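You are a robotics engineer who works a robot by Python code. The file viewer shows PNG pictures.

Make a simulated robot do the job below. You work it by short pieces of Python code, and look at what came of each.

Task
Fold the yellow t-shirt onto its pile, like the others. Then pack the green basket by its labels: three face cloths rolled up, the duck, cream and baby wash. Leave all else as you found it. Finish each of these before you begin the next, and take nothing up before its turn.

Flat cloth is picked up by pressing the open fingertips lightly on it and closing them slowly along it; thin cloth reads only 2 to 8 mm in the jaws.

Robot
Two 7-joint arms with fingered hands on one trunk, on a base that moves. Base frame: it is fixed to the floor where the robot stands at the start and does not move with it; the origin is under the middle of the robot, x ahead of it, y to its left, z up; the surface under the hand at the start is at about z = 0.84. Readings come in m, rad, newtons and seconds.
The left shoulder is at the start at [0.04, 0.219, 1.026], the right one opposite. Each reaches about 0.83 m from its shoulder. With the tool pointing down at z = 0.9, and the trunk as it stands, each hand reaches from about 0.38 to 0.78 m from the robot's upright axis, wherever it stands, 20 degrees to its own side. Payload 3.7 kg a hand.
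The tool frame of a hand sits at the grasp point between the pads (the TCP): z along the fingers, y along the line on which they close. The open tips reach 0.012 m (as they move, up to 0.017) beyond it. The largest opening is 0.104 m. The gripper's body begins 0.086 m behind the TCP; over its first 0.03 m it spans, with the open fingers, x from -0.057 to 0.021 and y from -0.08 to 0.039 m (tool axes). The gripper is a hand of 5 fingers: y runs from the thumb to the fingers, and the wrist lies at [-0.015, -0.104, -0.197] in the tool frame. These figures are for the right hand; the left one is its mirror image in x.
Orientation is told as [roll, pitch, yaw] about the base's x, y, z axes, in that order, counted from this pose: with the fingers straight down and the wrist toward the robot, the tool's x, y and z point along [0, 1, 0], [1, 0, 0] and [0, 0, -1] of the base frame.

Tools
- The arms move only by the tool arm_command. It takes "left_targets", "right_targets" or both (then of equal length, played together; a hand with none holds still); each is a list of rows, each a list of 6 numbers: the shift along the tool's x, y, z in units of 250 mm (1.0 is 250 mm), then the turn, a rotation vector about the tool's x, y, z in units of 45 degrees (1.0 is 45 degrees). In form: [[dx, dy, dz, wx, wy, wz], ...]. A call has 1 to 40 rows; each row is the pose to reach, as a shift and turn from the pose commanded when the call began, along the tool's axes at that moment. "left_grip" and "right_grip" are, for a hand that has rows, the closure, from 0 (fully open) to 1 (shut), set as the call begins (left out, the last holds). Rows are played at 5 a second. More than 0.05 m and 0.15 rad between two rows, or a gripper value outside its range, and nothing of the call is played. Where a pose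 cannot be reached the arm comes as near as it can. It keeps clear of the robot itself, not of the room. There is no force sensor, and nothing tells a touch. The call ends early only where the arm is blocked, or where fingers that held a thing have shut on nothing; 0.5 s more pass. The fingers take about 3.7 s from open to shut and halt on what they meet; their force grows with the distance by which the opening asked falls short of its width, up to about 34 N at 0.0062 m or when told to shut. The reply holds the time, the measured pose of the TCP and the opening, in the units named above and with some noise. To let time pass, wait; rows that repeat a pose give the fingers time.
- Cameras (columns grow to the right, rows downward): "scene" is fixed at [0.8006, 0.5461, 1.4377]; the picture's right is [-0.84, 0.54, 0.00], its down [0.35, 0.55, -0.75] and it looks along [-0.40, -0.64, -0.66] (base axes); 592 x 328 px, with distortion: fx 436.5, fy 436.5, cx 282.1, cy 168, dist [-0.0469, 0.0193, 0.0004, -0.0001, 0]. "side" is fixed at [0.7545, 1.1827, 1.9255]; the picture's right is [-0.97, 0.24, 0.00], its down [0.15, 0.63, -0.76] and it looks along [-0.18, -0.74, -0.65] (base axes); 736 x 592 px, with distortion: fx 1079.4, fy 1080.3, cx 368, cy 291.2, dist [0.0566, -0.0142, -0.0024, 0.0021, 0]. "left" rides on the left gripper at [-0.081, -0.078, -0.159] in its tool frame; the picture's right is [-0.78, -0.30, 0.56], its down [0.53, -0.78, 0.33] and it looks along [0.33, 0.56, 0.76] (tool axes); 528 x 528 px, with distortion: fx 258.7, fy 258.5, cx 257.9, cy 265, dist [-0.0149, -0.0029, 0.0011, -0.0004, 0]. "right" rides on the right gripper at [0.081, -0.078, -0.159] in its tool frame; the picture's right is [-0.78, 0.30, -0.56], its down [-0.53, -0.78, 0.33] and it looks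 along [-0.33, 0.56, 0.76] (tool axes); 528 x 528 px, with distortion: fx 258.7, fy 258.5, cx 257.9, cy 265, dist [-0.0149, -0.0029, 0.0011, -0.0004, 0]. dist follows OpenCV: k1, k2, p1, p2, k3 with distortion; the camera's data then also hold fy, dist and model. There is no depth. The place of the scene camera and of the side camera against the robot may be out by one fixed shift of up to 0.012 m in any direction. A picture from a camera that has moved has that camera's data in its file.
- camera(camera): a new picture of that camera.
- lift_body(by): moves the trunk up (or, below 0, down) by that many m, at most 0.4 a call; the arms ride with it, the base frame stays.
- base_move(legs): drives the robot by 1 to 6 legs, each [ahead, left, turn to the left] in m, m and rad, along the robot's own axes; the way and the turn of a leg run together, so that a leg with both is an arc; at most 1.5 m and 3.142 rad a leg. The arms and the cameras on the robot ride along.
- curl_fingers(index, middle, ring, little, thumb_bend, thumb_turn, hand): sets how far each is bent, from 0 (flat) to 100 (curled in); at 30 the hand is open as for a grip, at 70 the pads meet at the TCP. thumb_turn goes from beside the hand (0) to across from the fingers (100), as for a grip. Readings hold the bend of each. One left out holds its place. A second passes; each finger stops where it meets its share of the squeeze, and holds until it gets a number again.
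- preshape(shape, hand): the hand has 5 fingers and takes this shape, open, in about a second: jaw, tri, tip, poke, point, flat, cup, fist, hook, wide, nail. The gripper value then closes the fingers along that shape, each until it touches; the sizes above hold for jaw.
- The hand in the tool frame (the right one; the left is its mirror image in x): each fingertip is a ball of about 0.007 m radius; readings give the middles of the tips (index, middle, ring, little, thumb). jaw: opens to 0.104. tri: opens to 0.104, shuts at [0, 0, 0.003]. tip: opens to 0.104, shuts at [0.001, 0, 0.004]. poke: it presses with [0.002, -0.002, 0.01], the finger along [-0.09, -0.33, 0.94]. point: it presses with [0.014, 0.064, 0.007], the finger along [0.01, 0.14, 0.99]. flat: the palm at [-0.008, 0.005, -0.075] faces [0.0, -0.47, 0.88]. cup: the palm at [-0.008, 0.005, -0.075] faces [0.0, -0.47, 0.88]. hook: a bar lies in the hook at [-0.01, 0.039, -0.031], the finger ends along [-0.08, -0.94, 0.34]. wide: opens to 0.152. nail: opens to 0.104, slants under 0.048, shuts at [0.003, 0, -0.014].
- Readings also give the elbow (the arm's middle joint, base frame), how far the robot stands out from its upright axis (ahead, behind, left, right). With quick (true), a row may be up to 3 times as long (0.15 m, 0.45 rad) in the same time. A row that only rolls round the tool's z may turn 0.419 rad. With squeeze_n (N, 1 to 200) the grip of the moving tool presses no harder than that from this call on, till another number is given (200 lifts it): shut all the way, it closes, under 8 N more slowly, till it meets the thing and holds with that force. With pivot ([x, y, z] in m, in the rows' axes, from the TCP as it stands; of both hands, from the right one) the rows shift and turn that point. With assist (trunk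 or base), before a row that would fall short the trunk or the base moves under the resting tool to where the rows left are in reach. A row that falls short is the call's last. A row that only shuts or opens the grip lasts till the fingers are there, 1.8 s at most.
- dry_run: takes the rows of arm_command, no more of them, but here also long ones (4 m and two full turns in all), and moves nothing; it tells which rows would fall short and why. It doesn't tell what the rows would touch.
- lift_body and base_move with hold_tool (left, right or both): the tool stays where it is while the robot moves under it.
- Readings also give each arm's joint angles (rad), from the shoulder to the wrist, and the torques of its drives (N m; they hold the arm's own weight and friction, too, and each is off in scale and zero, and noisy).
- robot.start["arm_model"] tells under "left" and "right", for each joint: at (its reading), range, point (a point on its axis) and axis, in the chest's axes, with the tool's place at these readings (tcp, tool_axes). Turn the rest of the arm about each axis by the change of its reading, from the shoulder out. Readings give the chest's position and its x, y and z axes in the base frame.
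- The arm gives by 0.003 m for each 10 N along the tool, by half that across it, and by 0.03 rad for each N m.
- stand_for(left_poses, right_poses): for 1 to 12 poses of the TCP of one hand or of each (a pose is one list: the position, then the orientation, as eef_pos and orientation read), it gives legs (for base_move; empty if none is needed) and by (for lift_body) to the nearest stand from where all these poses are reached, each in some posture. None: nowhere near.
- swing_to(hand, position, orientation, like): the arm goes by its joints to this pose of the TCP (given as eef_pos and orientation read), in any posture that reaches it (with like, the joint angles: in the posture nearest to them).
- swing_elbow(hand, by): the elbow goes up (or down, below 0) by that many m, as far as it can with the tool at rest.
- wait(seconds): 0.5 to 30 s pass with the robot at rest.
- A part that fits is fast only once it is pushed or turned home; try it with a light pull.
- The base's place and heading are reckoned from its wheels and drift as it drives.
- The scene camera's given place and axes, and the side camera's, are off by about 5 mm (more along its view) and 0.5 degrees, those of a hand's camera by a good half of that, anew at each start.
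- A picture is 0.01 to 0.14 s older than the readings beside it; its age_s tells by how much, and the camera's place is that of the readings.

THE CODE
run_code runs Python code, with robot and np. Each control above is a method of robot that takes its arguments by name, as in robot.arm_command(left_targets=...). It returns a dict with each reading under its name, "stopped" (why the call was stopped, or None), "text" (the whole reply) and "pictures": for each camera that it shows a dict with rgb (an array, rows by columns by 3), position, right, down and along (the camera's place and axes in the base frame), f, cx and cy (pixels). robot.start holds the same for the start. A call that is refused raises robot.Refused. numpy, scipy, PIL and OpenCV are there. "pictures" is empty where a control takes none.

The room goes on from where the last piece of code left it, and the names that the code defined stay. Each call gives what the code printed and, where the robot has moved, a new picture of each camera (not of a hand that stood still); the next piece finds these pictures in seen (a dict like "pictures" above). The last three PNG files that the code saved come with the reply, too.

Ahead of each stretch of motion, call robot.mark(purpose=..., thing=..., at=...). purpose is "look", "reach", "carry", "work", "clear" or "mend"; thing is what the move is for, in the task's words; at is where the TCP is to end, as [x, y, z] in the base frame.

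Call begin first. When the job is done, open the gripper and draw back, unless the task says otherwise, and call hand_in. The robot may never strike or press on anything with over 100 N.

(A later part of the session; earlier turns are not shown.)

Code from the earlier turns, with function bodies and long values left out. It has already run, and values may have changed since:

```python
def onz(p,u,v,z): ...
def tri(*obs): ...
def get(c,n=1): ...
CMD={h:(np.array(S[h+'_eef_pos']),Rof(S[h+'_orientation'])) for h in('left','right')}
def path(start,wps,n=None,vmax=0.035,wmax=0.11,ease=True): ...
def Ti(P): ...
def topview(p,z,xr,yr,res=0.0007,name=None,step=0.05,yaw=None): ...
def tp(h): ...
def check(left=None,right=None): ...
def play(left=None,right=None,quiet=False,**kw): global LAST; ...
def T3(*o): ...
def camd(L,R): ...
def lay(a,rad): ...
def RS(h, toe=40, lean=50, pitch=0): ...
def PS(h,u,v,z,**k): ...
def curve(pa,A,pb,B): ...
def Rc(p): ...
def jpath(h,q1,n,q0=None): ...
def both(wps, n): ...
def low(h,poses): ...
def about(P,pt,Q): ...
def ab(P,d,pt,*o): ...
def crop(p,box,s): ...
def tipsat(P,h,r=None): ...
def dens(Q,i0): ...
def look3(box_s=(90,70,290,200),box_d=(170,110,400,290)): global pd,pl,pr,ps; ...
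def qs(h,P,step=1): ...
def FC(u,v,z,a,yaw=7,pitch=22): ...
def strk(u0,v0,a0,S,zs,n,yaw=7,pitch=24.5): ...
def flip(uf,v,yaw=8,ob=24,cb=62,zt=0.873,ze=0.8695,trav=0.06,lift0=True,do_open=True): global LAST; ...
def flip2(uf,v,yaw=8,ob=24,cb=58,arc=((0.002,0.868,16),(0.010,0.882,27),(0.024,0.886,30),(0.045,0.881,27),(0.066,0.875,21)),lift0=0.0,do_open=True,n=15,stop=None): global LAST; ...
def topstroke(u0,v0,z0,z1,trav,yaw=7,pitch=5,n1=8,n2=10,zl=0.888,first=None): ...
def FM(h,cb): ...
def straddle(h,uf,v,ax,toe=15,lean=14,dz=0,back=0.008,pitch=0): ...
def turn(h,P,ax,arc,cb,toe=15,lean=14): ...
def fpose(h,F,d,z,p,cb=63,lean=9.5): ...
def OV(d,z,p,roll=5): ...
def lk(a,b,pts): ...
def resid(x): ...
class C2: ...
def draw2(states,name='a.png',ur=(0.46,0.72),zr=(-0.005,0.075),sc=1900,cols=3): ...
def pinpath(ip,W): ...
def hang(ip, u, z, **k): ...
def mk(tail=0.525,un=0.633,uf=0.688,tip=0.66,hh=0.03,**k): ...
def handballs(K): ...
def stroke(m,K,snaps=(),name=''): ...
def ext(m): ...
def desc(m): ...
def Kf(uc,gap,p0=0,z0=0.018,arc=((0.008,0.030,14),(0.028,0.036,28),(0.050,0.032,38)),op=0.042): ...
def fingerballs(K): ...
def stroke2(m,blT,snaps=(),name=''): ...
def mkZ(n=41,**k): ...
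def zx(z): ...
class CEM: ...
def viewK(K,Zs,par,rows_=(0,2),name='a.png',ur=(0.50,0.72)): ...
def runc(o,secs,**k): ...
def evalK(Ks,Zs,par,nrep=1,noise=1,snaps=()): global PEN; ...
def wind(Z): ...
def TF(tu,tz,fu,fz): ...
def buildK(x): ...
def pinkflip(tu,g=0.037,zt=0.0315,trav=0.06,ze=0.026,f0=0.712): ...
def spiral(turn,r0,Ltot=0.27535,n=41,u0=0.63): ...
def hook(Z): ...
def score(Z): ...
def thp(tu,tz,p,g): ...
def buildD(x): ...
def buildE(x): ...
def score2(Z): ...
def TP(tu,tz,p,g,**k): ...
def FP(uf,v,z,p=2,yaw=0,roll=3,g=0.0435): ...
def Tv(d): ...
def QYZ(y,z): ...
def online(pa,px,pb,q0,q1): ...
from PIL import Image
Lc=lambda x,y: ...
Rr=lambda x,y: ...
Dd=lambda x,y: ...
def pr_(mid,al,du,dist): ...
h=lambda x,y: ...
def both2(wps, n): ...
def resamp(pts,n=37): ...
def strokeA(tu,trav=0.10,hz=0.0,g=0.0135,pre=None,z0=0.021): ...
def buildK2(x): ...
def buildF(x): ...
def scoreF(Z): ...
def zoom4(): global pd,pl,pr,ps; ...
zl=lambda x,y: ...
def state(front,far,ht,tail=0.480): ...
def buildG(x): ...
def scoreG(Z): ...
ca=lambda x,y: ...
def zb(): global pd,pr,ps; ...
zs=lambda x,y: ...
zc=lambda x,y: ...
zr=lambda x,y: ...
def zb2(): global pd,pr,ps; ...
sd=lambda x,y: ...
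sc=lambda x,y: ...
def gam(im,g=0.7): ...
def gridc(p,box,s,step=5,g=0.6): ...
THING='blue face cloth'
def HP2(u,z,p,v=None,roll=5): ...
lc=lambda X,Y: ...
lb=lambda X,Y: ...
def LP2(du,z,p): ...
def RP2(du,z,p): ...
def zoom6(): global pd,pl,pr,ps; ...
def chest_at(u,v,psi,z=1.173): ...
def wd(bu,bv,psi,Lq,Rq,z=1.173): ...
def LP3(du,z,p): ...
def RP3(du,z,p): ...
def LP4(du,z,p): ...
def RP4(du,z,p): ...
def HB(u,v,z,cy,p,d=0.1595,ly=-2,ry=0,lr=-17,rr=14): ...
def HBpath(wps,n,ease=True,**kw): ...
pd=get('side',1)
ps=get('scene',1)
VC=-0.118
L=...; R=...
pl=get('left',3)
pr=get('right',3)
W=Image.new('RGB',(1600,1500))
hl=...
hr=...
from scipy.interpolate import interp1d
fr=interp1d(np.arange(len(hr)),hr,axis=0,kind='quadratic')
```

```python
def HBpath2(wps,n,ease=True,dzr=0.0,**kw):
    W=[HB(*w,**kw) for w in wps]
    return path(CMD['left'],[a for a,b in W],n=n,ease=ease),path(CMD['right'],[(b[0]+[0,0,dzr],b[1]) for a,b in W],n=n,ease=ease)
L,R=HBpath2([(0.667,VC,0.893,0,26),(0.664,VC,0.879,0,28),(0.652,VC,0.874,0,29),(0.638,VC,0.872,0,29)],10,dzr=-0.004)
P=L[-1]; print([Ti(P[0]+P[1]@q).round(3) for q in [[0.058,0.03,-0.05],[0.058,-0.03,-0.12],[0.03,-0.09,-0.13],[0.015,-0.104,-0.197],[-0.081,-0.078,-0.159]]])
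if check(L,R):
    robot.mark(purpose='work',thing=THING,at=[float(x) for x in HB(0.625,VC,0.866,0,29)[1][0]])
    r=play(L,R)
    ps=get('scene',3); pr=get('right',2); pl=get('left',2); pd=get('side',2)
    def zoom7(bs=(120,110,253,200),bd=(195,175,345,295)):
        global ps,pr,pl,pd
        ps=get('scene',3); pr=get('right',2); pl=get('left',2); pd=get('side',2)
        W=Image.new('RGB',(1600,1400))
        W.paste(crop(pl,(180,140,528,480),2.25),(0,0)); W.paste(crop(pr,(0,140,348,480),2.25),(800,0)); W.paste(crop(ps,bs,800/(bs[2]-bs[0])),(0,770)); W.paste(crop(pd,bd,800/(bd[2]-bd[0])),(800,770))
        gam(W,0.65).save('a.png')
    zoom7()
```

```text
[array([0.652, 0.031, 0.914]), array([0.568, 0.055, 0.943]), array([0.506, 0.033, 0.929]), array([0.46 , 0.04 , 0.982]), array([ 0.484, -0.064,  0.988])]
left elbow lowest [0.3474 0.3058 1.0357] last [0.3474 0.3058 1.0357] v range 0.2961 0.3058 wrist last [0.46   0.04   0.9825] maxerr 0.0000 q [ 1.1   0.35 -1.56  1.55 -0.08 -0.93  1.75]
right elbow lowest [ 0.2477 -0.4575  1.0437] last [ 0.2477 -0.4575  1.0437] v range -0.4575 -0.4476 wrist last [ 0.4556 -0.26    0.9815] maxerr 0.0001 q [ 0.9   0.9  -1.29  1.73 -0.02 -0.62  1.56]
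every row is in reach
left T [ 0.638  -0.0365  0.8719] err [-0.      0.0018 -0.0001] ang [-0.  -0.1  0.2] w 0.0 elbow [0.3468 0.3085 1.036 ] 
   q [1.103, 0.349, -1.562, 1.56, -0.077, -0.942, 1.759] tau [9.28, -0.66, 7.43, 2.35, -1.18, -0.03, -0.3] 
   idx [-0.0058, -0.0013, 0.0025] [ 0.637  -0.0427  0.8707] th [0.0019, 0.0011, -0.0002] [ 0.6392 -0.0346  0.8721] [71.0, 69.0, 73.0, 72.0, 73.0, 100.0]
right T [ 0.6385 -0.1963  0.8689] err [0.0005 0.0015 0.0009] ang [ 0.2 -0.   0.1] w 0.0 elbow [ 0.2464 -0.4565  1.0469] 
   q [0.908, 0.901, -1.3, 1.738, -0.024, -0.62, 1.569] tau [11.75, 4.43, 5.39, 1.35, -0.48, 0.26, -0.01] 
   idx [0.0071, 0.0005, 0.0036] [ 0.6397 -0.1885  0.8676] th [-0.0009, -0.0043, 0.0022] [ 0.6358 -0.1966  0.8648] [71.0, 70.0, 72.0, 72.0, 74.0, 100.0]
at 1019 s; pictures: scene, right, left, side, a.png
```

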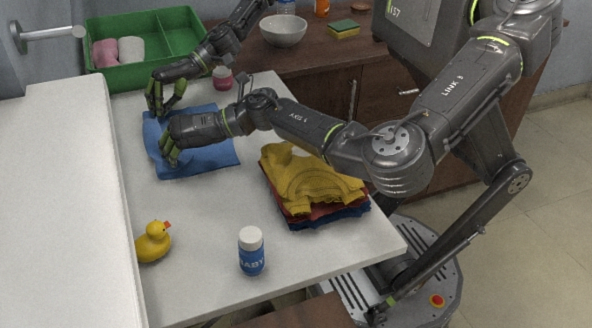

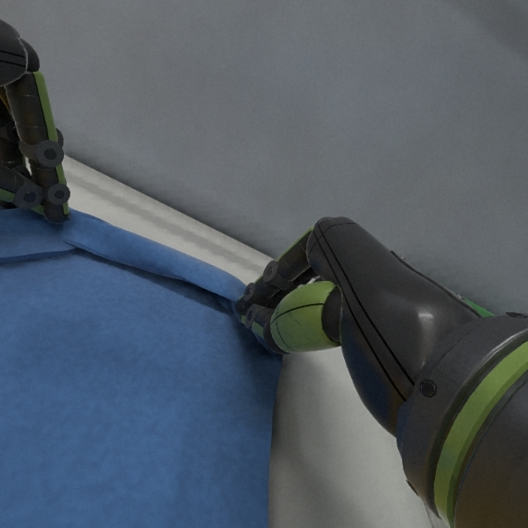

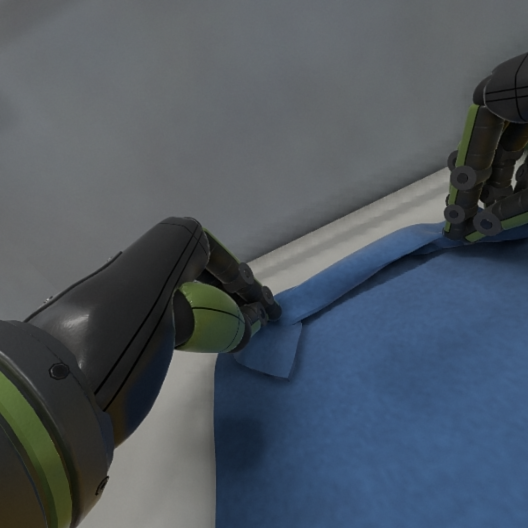

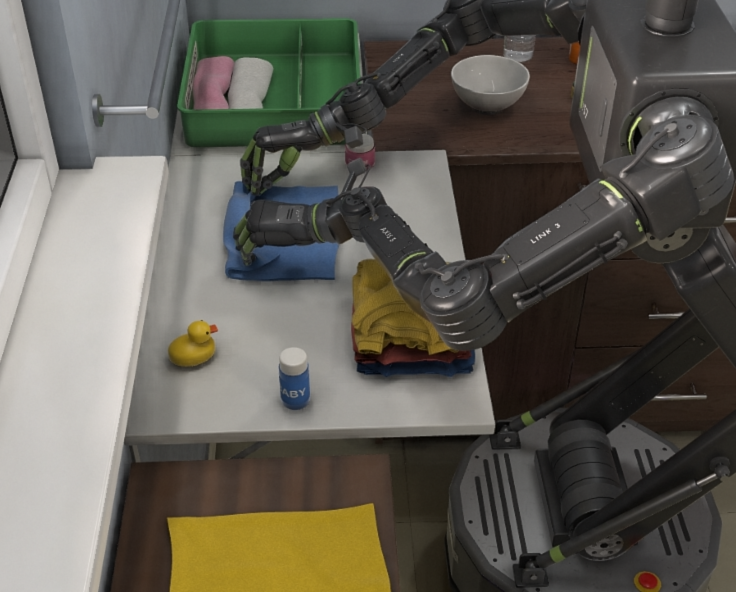

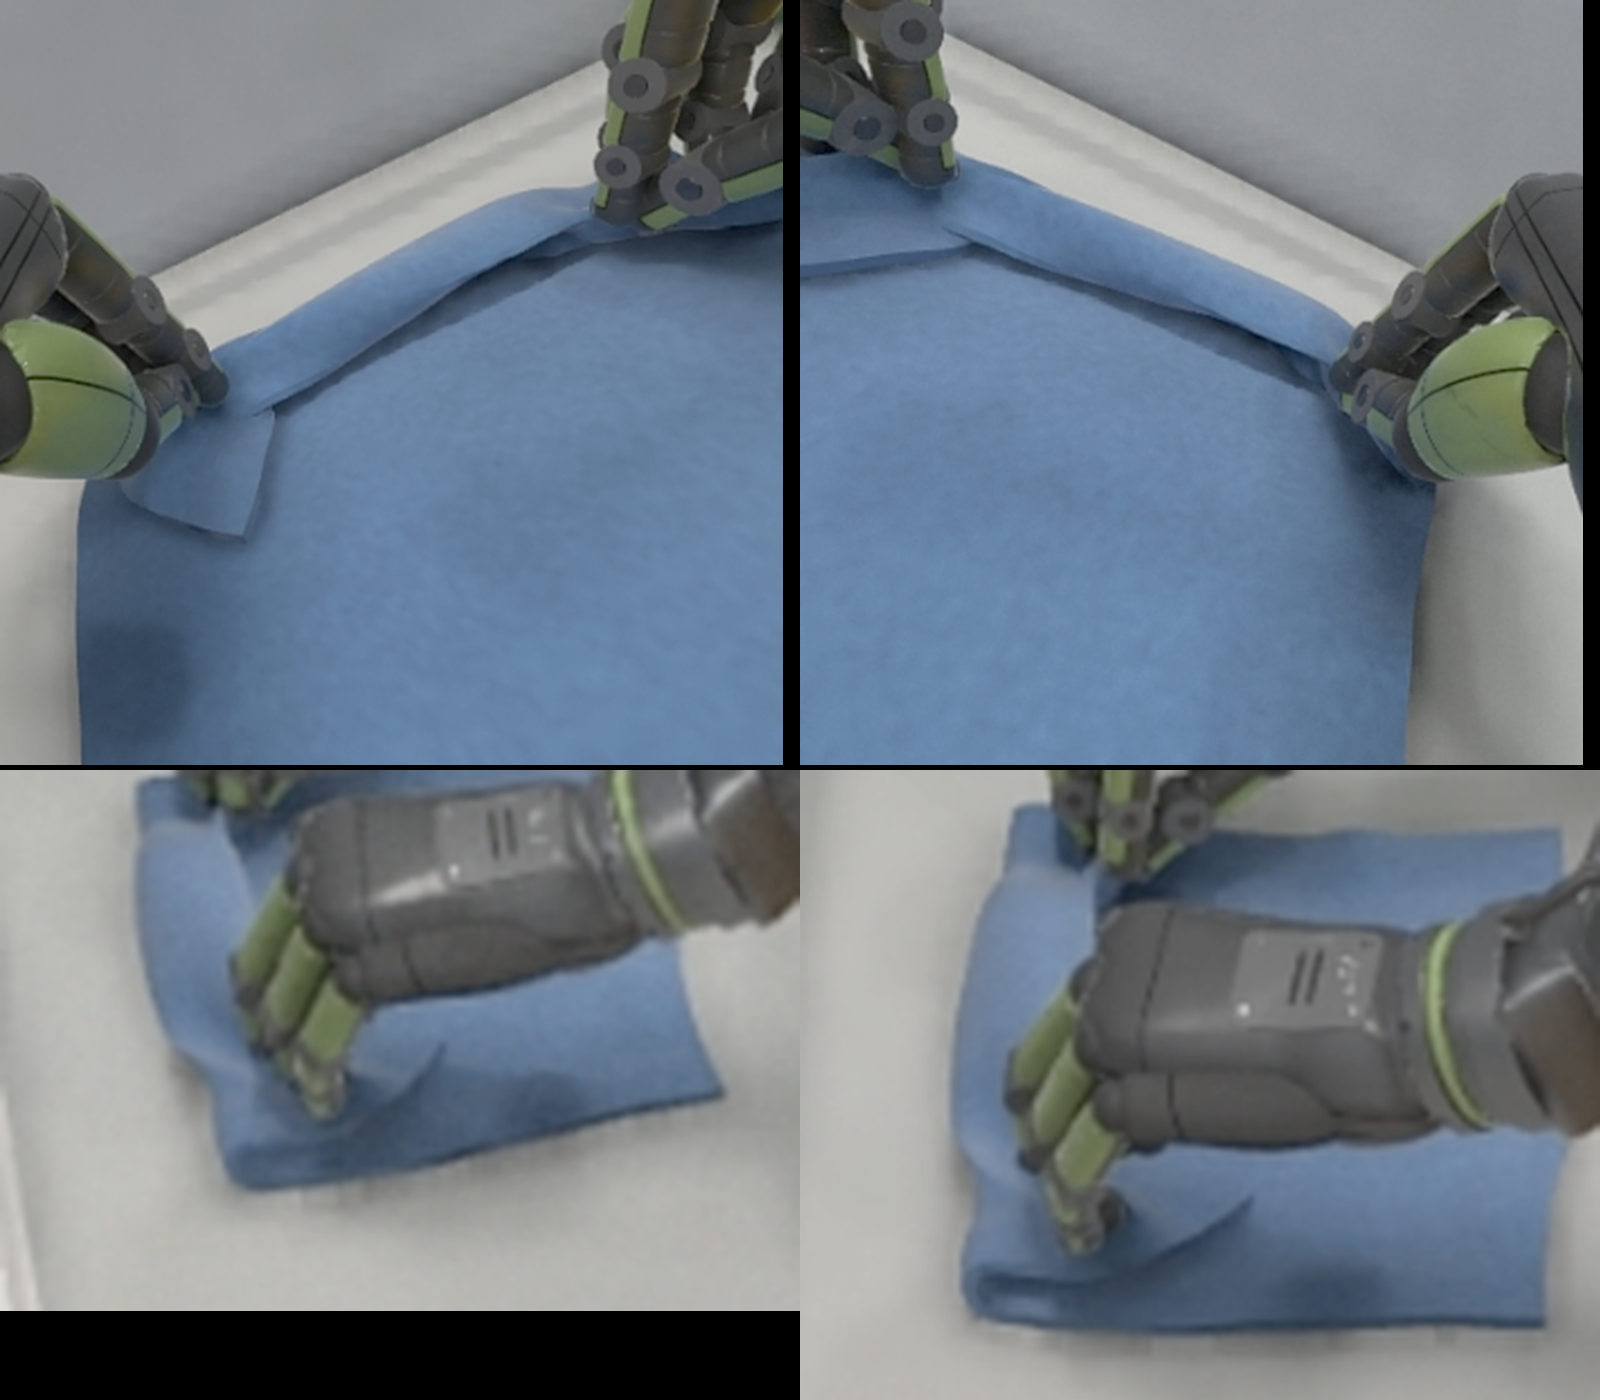

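```python
L,R=HBpath2([(0.629,VC,0.872,0,29),(0.620,VC,0.868,0,29)],5,dzr=-0.002)
r=play(L,R)
zoom7()
```

```text
left T [ 0.6195 -0.0361  0.8685] err [-0.0005  0.0021  0.0005] ang [-0.  -0.1  0.2] w 0.0 elbow [0.3405 0.3145 1.0303] 
   q [1.075, 0.368, -1.56, 1.627, -0.106, -0.99, 1.765] tau [8.79, 0.08, 7.17, 2.78, -1.08, 0.04, -0.3] 
   idx [-0.0058, -0.0013, 0.0025] [ 0.6185 -0.0424  0.8673] th [0.0019, 0.0011, -0.0002] [ 0.6207 -0.0343  0.8687] [71.0, 69.0, 73.0, 72.0, 73.0, 100.0]
right T [ 0.6202 -0.1962  0.8676] err [0.0002 0.0015 0.0016] ang [ 0.1 -0.   0.1] w 0.0 elbow [ 0.2352 -0.4627  1.0461] 
   q [0.867, 0.934, -1.285, 1.806, -0.058, -0.649, 1.587] tau [10.66, 5.13, 5.74, 2.06, -0.57, 0.24, 0.02] 
   idx [0.0071, 0.0005, 0.0036] [ 0.6215 -0.1885  0.8663] th [-0.0009, -0.0043, 0.0022] [ 0.6176 -0.1966  0.8635] [71.0, 70.0, 72.0, 72.0, 74.0, 100.0]
at 1020 s; pictures: scene, right, left, side, a.png
```

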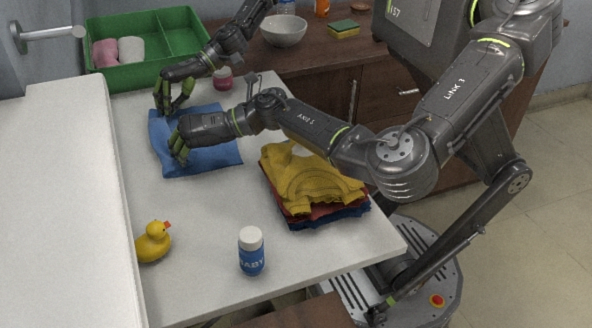

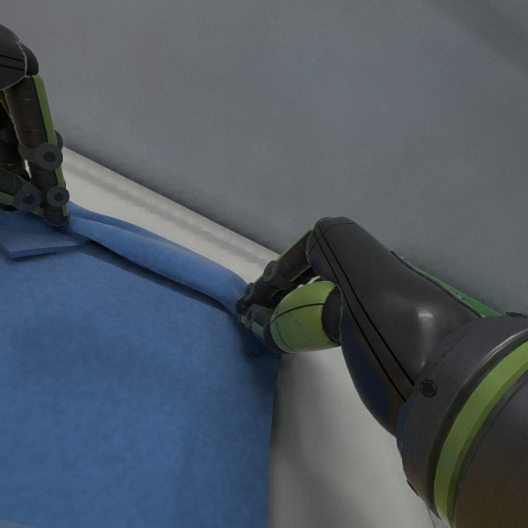

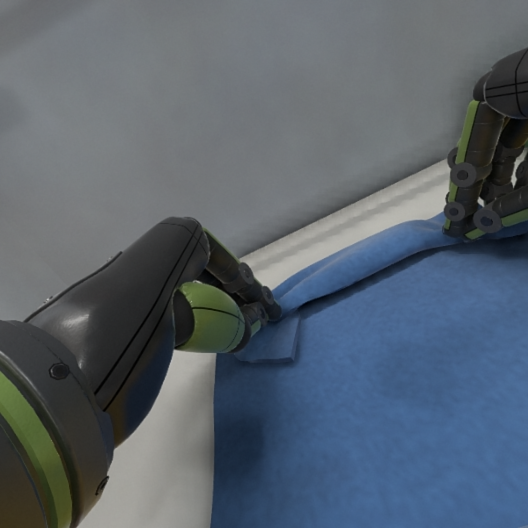

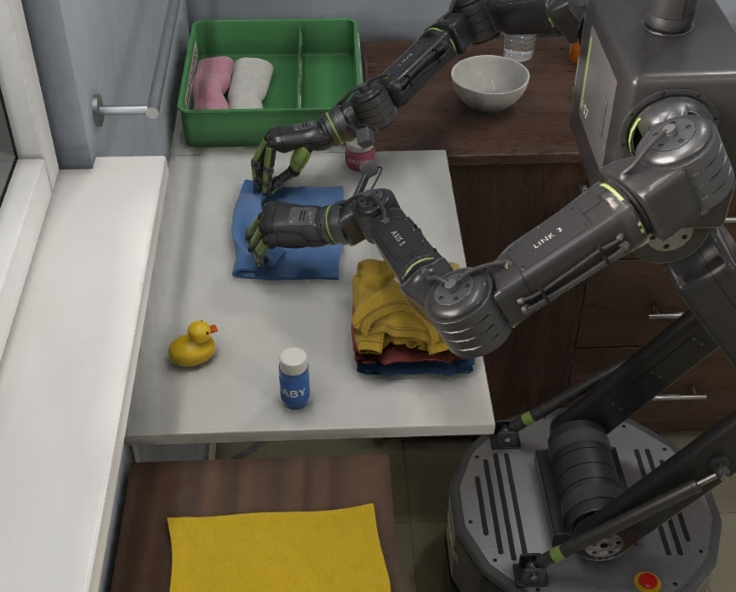

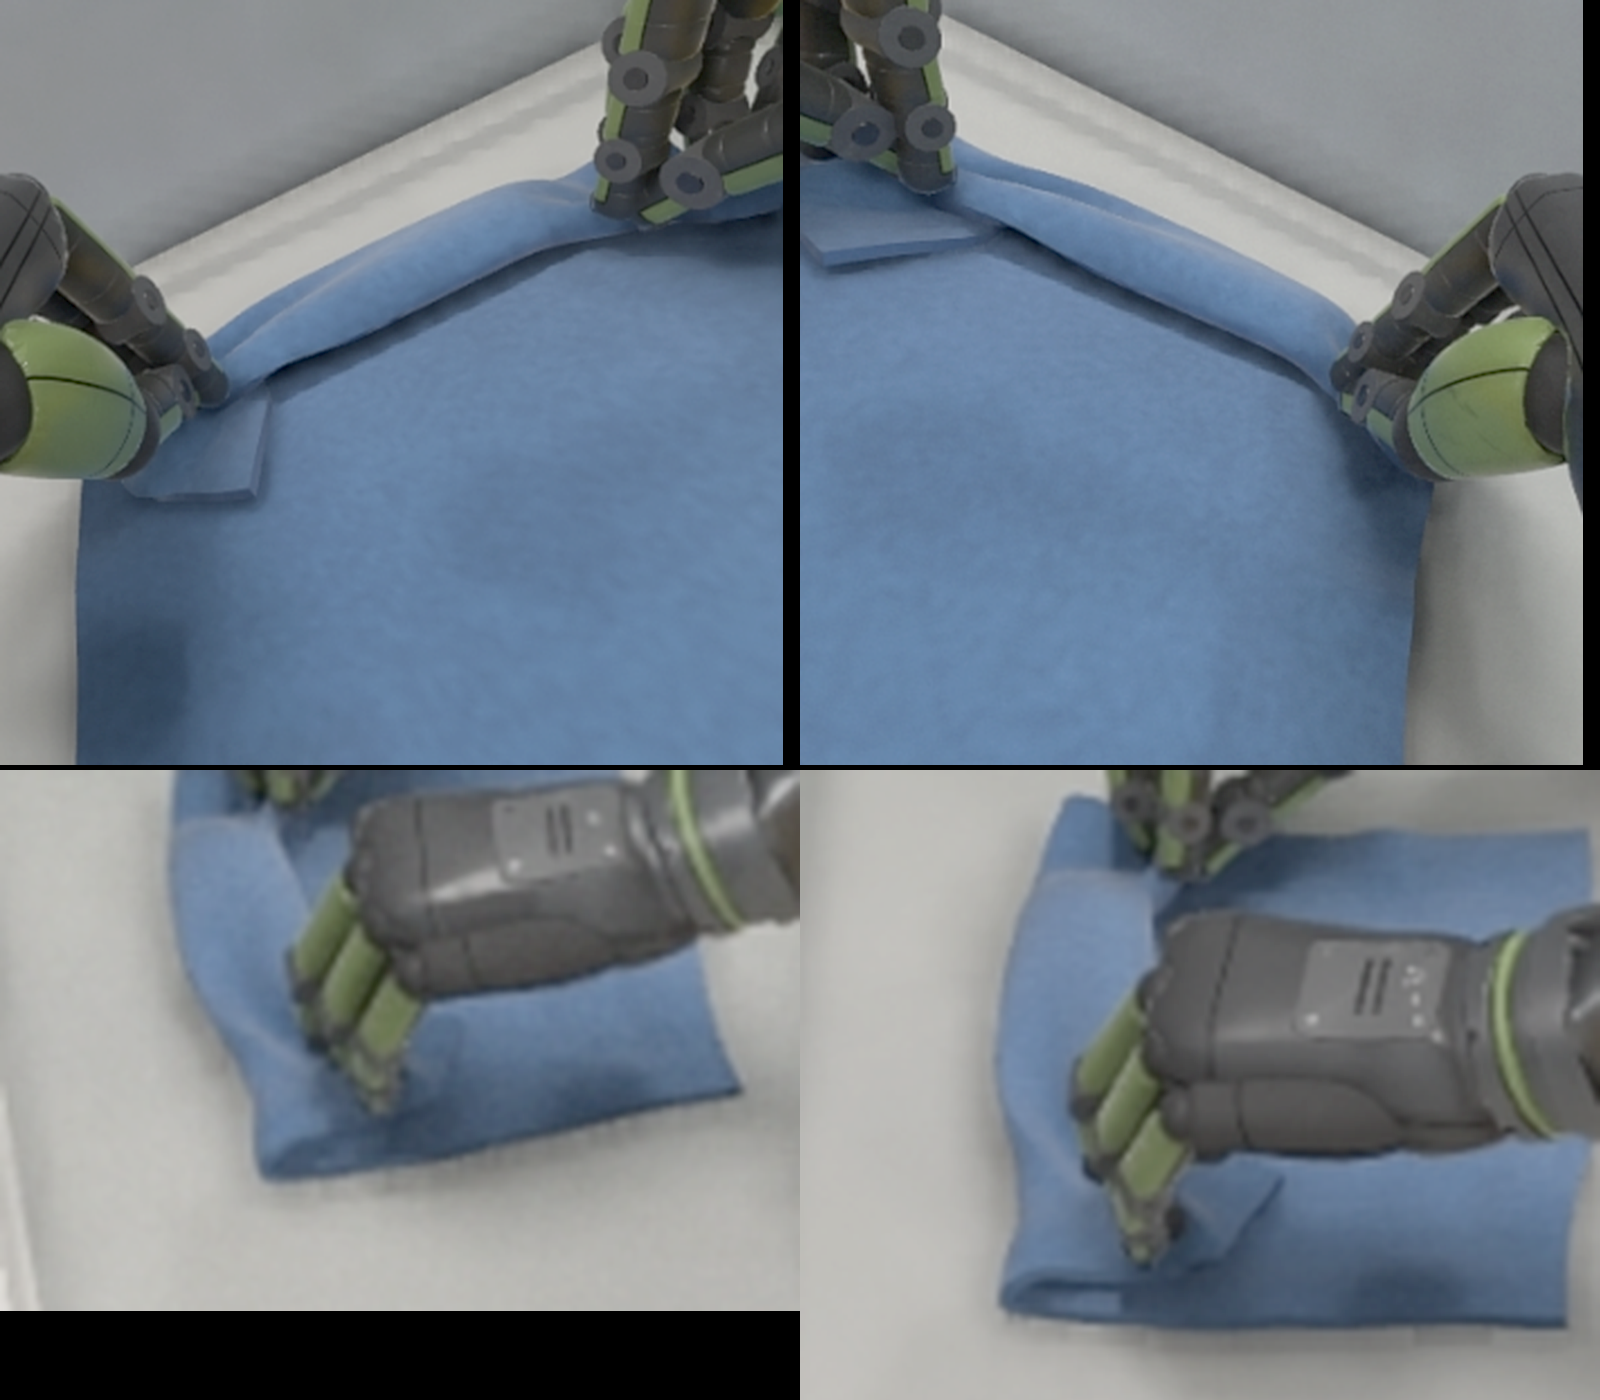

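```python
L0,R0_=HBpath2([(0.620,VC,0.872,0,28)],2,ease=False,dzr=-0.001)
W=[HB(*w) for w in [(0.628,VC,0.878,0,22),(0.646,VC,0.881,0,10)]]
L=L0+path(L0[-1],[a for a,b in W],n=7,ease=False); R=R0_+path(R0_[-1],[b for a,b in W],n=7,ease=False)
r=play(L,R,left_grip=0.64,right_grip=0.64,squeeze_n=10)
print(tipsat(CMD['left'],'left')); print(tipsat(CMD['right'],'right'))
zoom7()
a=topview(pl,0.855,(0.48,0.72),(-0.30,0.06),res=0.0005); b=topview(pr,0.855,(0.48,0.72),(-0.30,0.06),res=0.0005)
W=Image.new('RGB',(a.width*2,a.height)); W.paste(a,(0,0)); W.paste(b,(a.width,0)); gam(W).save('t.png')
```

```text
left T [ 0.6458 -0.0368  0.8808] err [-0.0002  0.0014 -0.0002] ang [ 0.2 -0.1  0.2] w 0.0396 elbow [0.3689 0.2944 1.0819] 
   q [1.271, 0.304, -1.545, 1.428, 0.55, -0.925, 1.47] tau [10.27, 0.16, 7.88, 2.23, -0.94, 0.3, -0.24] 
   idx [-0.0053, 0.0248, 0.0042] [ 0.6704 -0.0439  0.8827] th [0.0003, -0.0263, 0.0034] [ 0.6205 -0.0367  0.8729] [56.0, 56.0, 55.0, 56.0, 54.0, 100.0]
right T [ 0.6464 -0.1967  0.8817] err [0.0004 0.0011 0.0007] ang [ 0.1 -0.   0.1] w 0.0366 elbow [ 0.2878 -0.4452  1.103 ] 
   q [1.248, 0.855, -1.503, 1.614, 0.749, -0.714, 1.155] tau [13.86, 2.51, 6.46, 1.24, -0.54, 0.64, 0.09] 
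   idx [0.0061, 0.025, 0.005] [ 0.6716 -0.1895  0.8827] th [-0.0003, -0.0272, 0.0032] [ 0.6201 -0.1962  0.8738] [56.0, 56.0, 55.0, 56.0, 54.0, 100.0]
[[ 0.6706 -0.0454  0.8829]
 [ 0.673  -0.03    0.879 ]
 [ 0.6751 -0.0124  0.8774]
 [ 0.6751  0.0043  0.8857]
 [ 0.6207 -0.0381  0.8731]]
[[ 0.6712 -0.1906  0.882 ]
 [ 0.6713 -0.2076  0.8791]
 [ 0.6739 -0.2239  0.8792]
 [ 0.6732 -0.242   0.8873]
 [ 0.6198 -0.1973  0.8731]]
at 1023 s; pictures: scene, right, left, side, a.png, t.png
```

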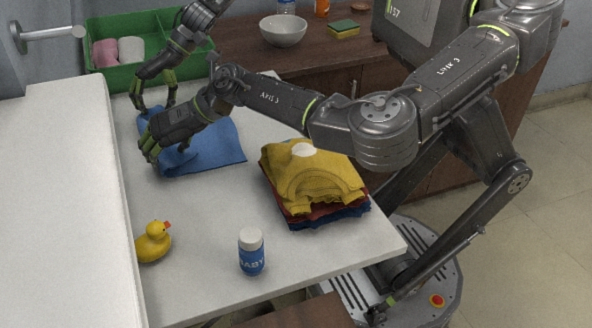

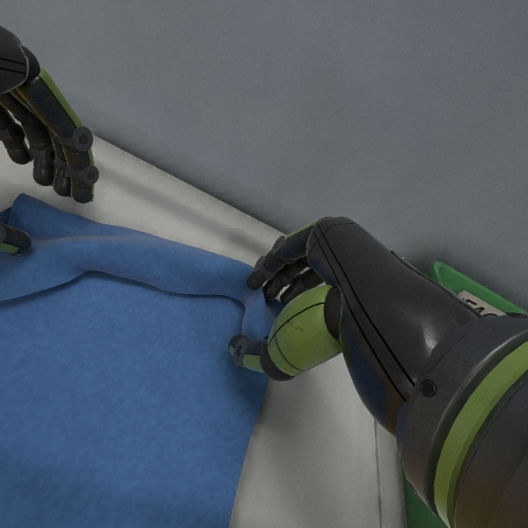

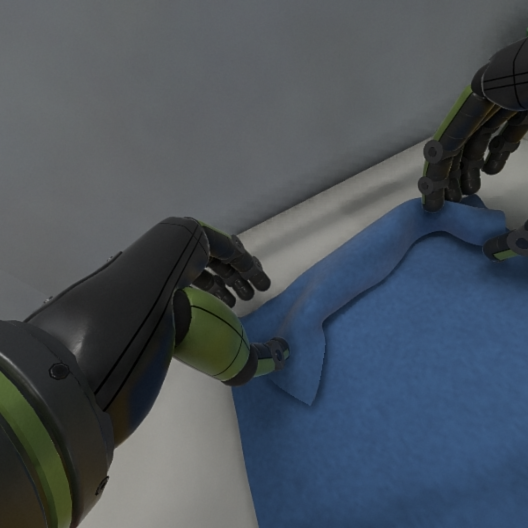

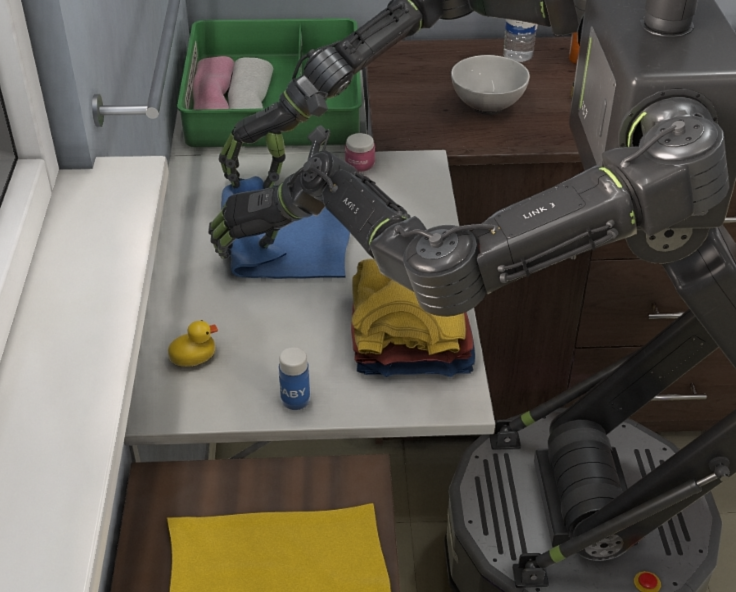

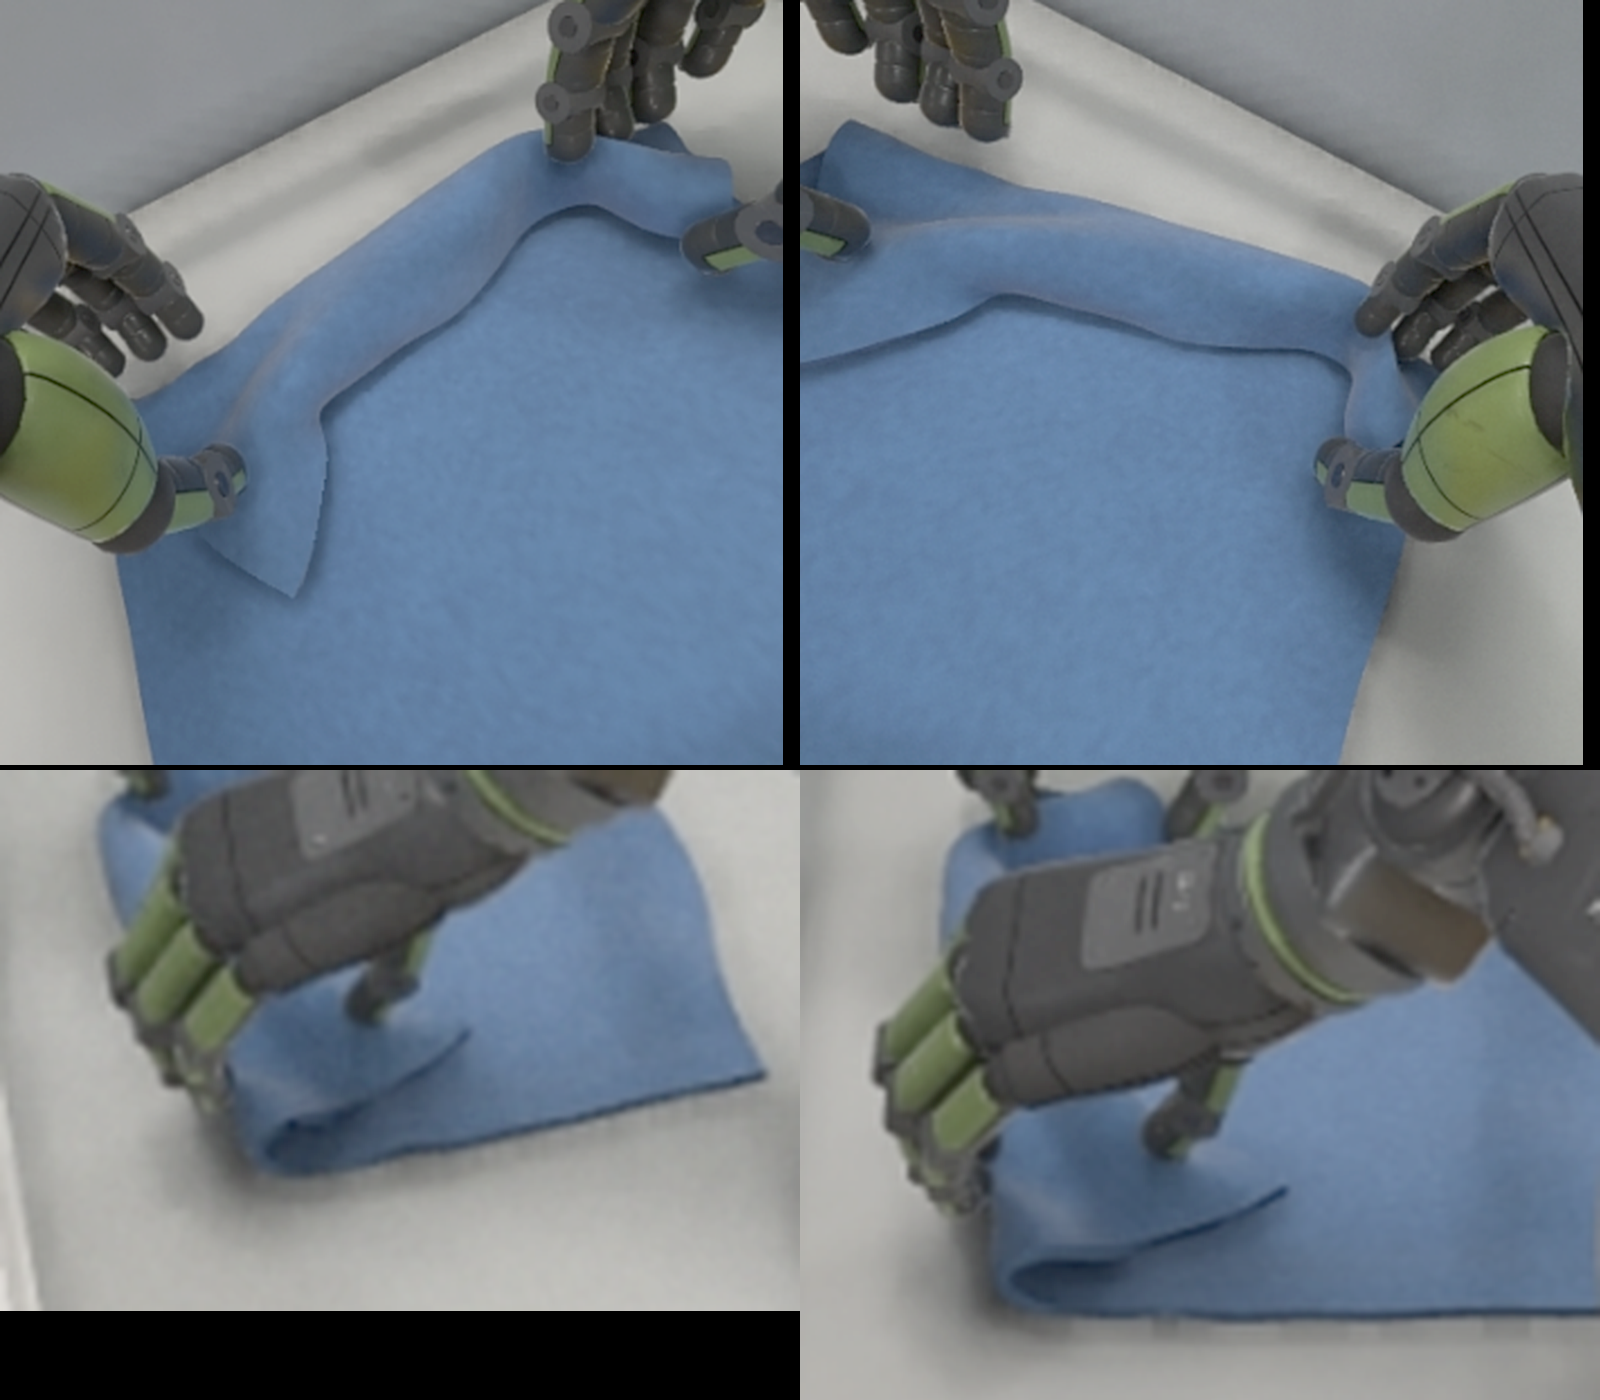

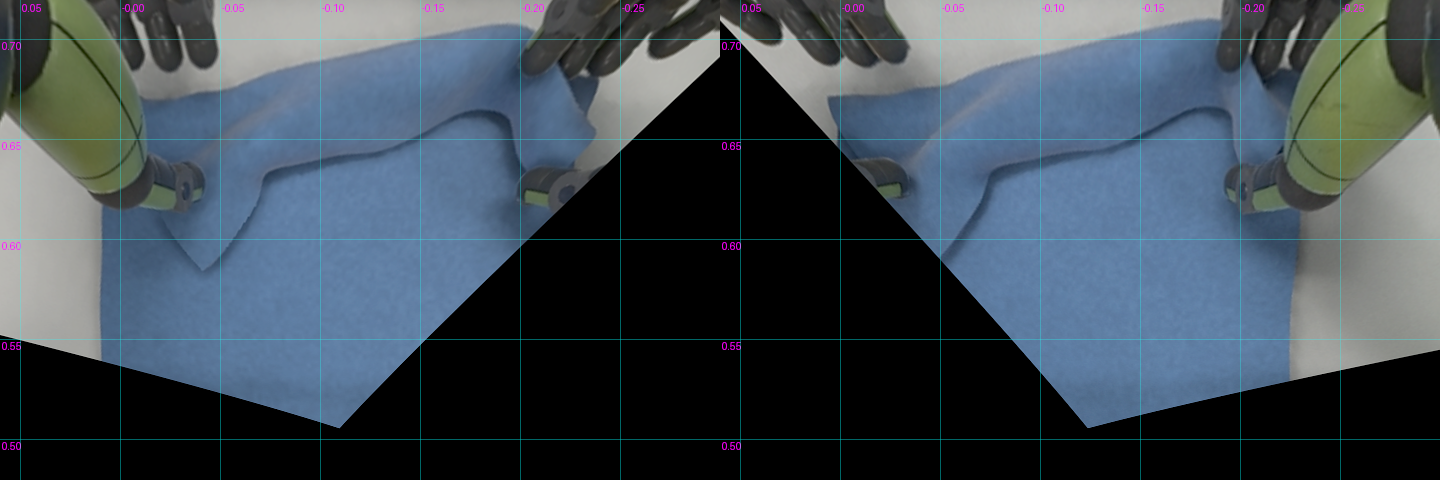

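```python
pl=get('left',4); pr=get('right',4); pd=get('side',4); ps=get('scene',4)
W=Image.new('RGB',(1600,1400))
W.paste(gridc(pl,(368,150,528,300),5,step=20),(0,0)); W.paste(gridc(pr,(170,230,330,380),5,step=20),(800,0))
W.paste(gridc(ps,(120,85,200,148),10,step=10),(0,760)); W.paste(gridc(pd,(205,155,305,234),8,step=10),(800,760))
gam(W,0.6).save('a.png')
```

```text
at 1023 s; pictures: a.png
```

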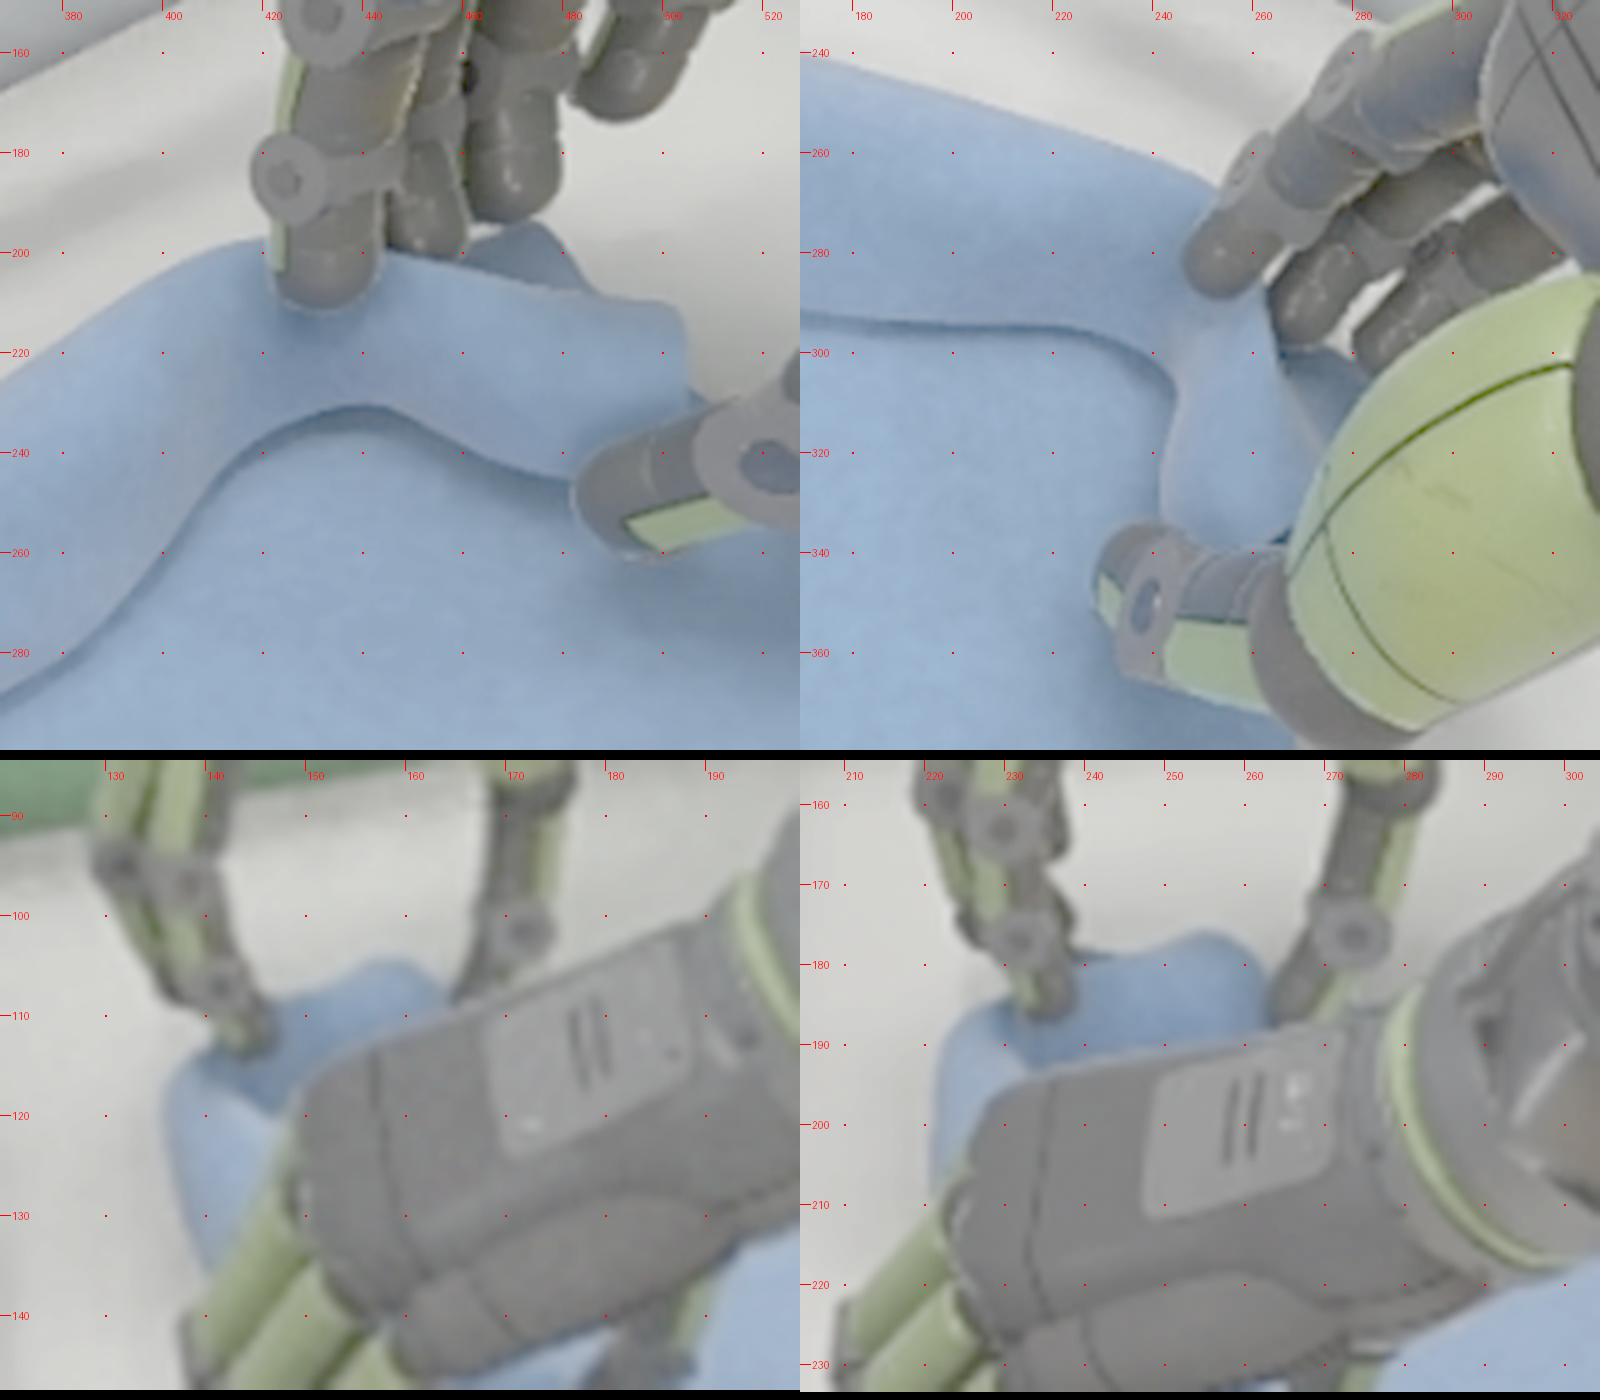

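```python
R=path(CMD['right'],[HB(0.632,VC,0.8795,0,10)[1],HB(0.615,VC,0.8785,0,10)[1]],n=6)
robot.mark(purpose='work',thing=THING,at=[float(x) for x in R[-1][0]])
print(camd([CMD['left']]*6,R))
r=play(None,R)
zoom7()
a=topview(pl,0.855,(0.48,0.72),(-0.30,0.06),res=0.0005); b=topview(pr,0.855,(0.48,0.72),(-0.30,0.06),res=0.0005)
W=Image.new('RGB',(a.width*2,a.height)); W.paste(a,(0,0)); W.paste(b,(a.width,0)); gam(W).save('t.png')
```

```text
[0.09 0.09 0.09 0.09 0.1  0.1 ]
right T [ 0.6152 -0.1967  0.8799] err [0.0002 0.001  0.0014] ang [ 0.  -0.1 -0. ] w 0.0355 elbow [ 0.2704 -0.46    1.1   ] 
   q [1.203, 0.923, -1.482, 1.752, 0.661, -0.757, 1.236] tau [12.6, 3.07, 6.18, 1.04, -0.4, 0.74, 0.03] 
   idx [0.0061, 0.0258, 0.0041] [ 0.641  -0.1898  0.882 ] th [-0.0003, -0.0272, 0.0032] [ 0.589  -0.1962  0.872 ] [55.0, 55.0, 56.0, 56.0, 57.0, 100.0]
at 1024 s; pictures: scene, right, side, a.png, t.png
```

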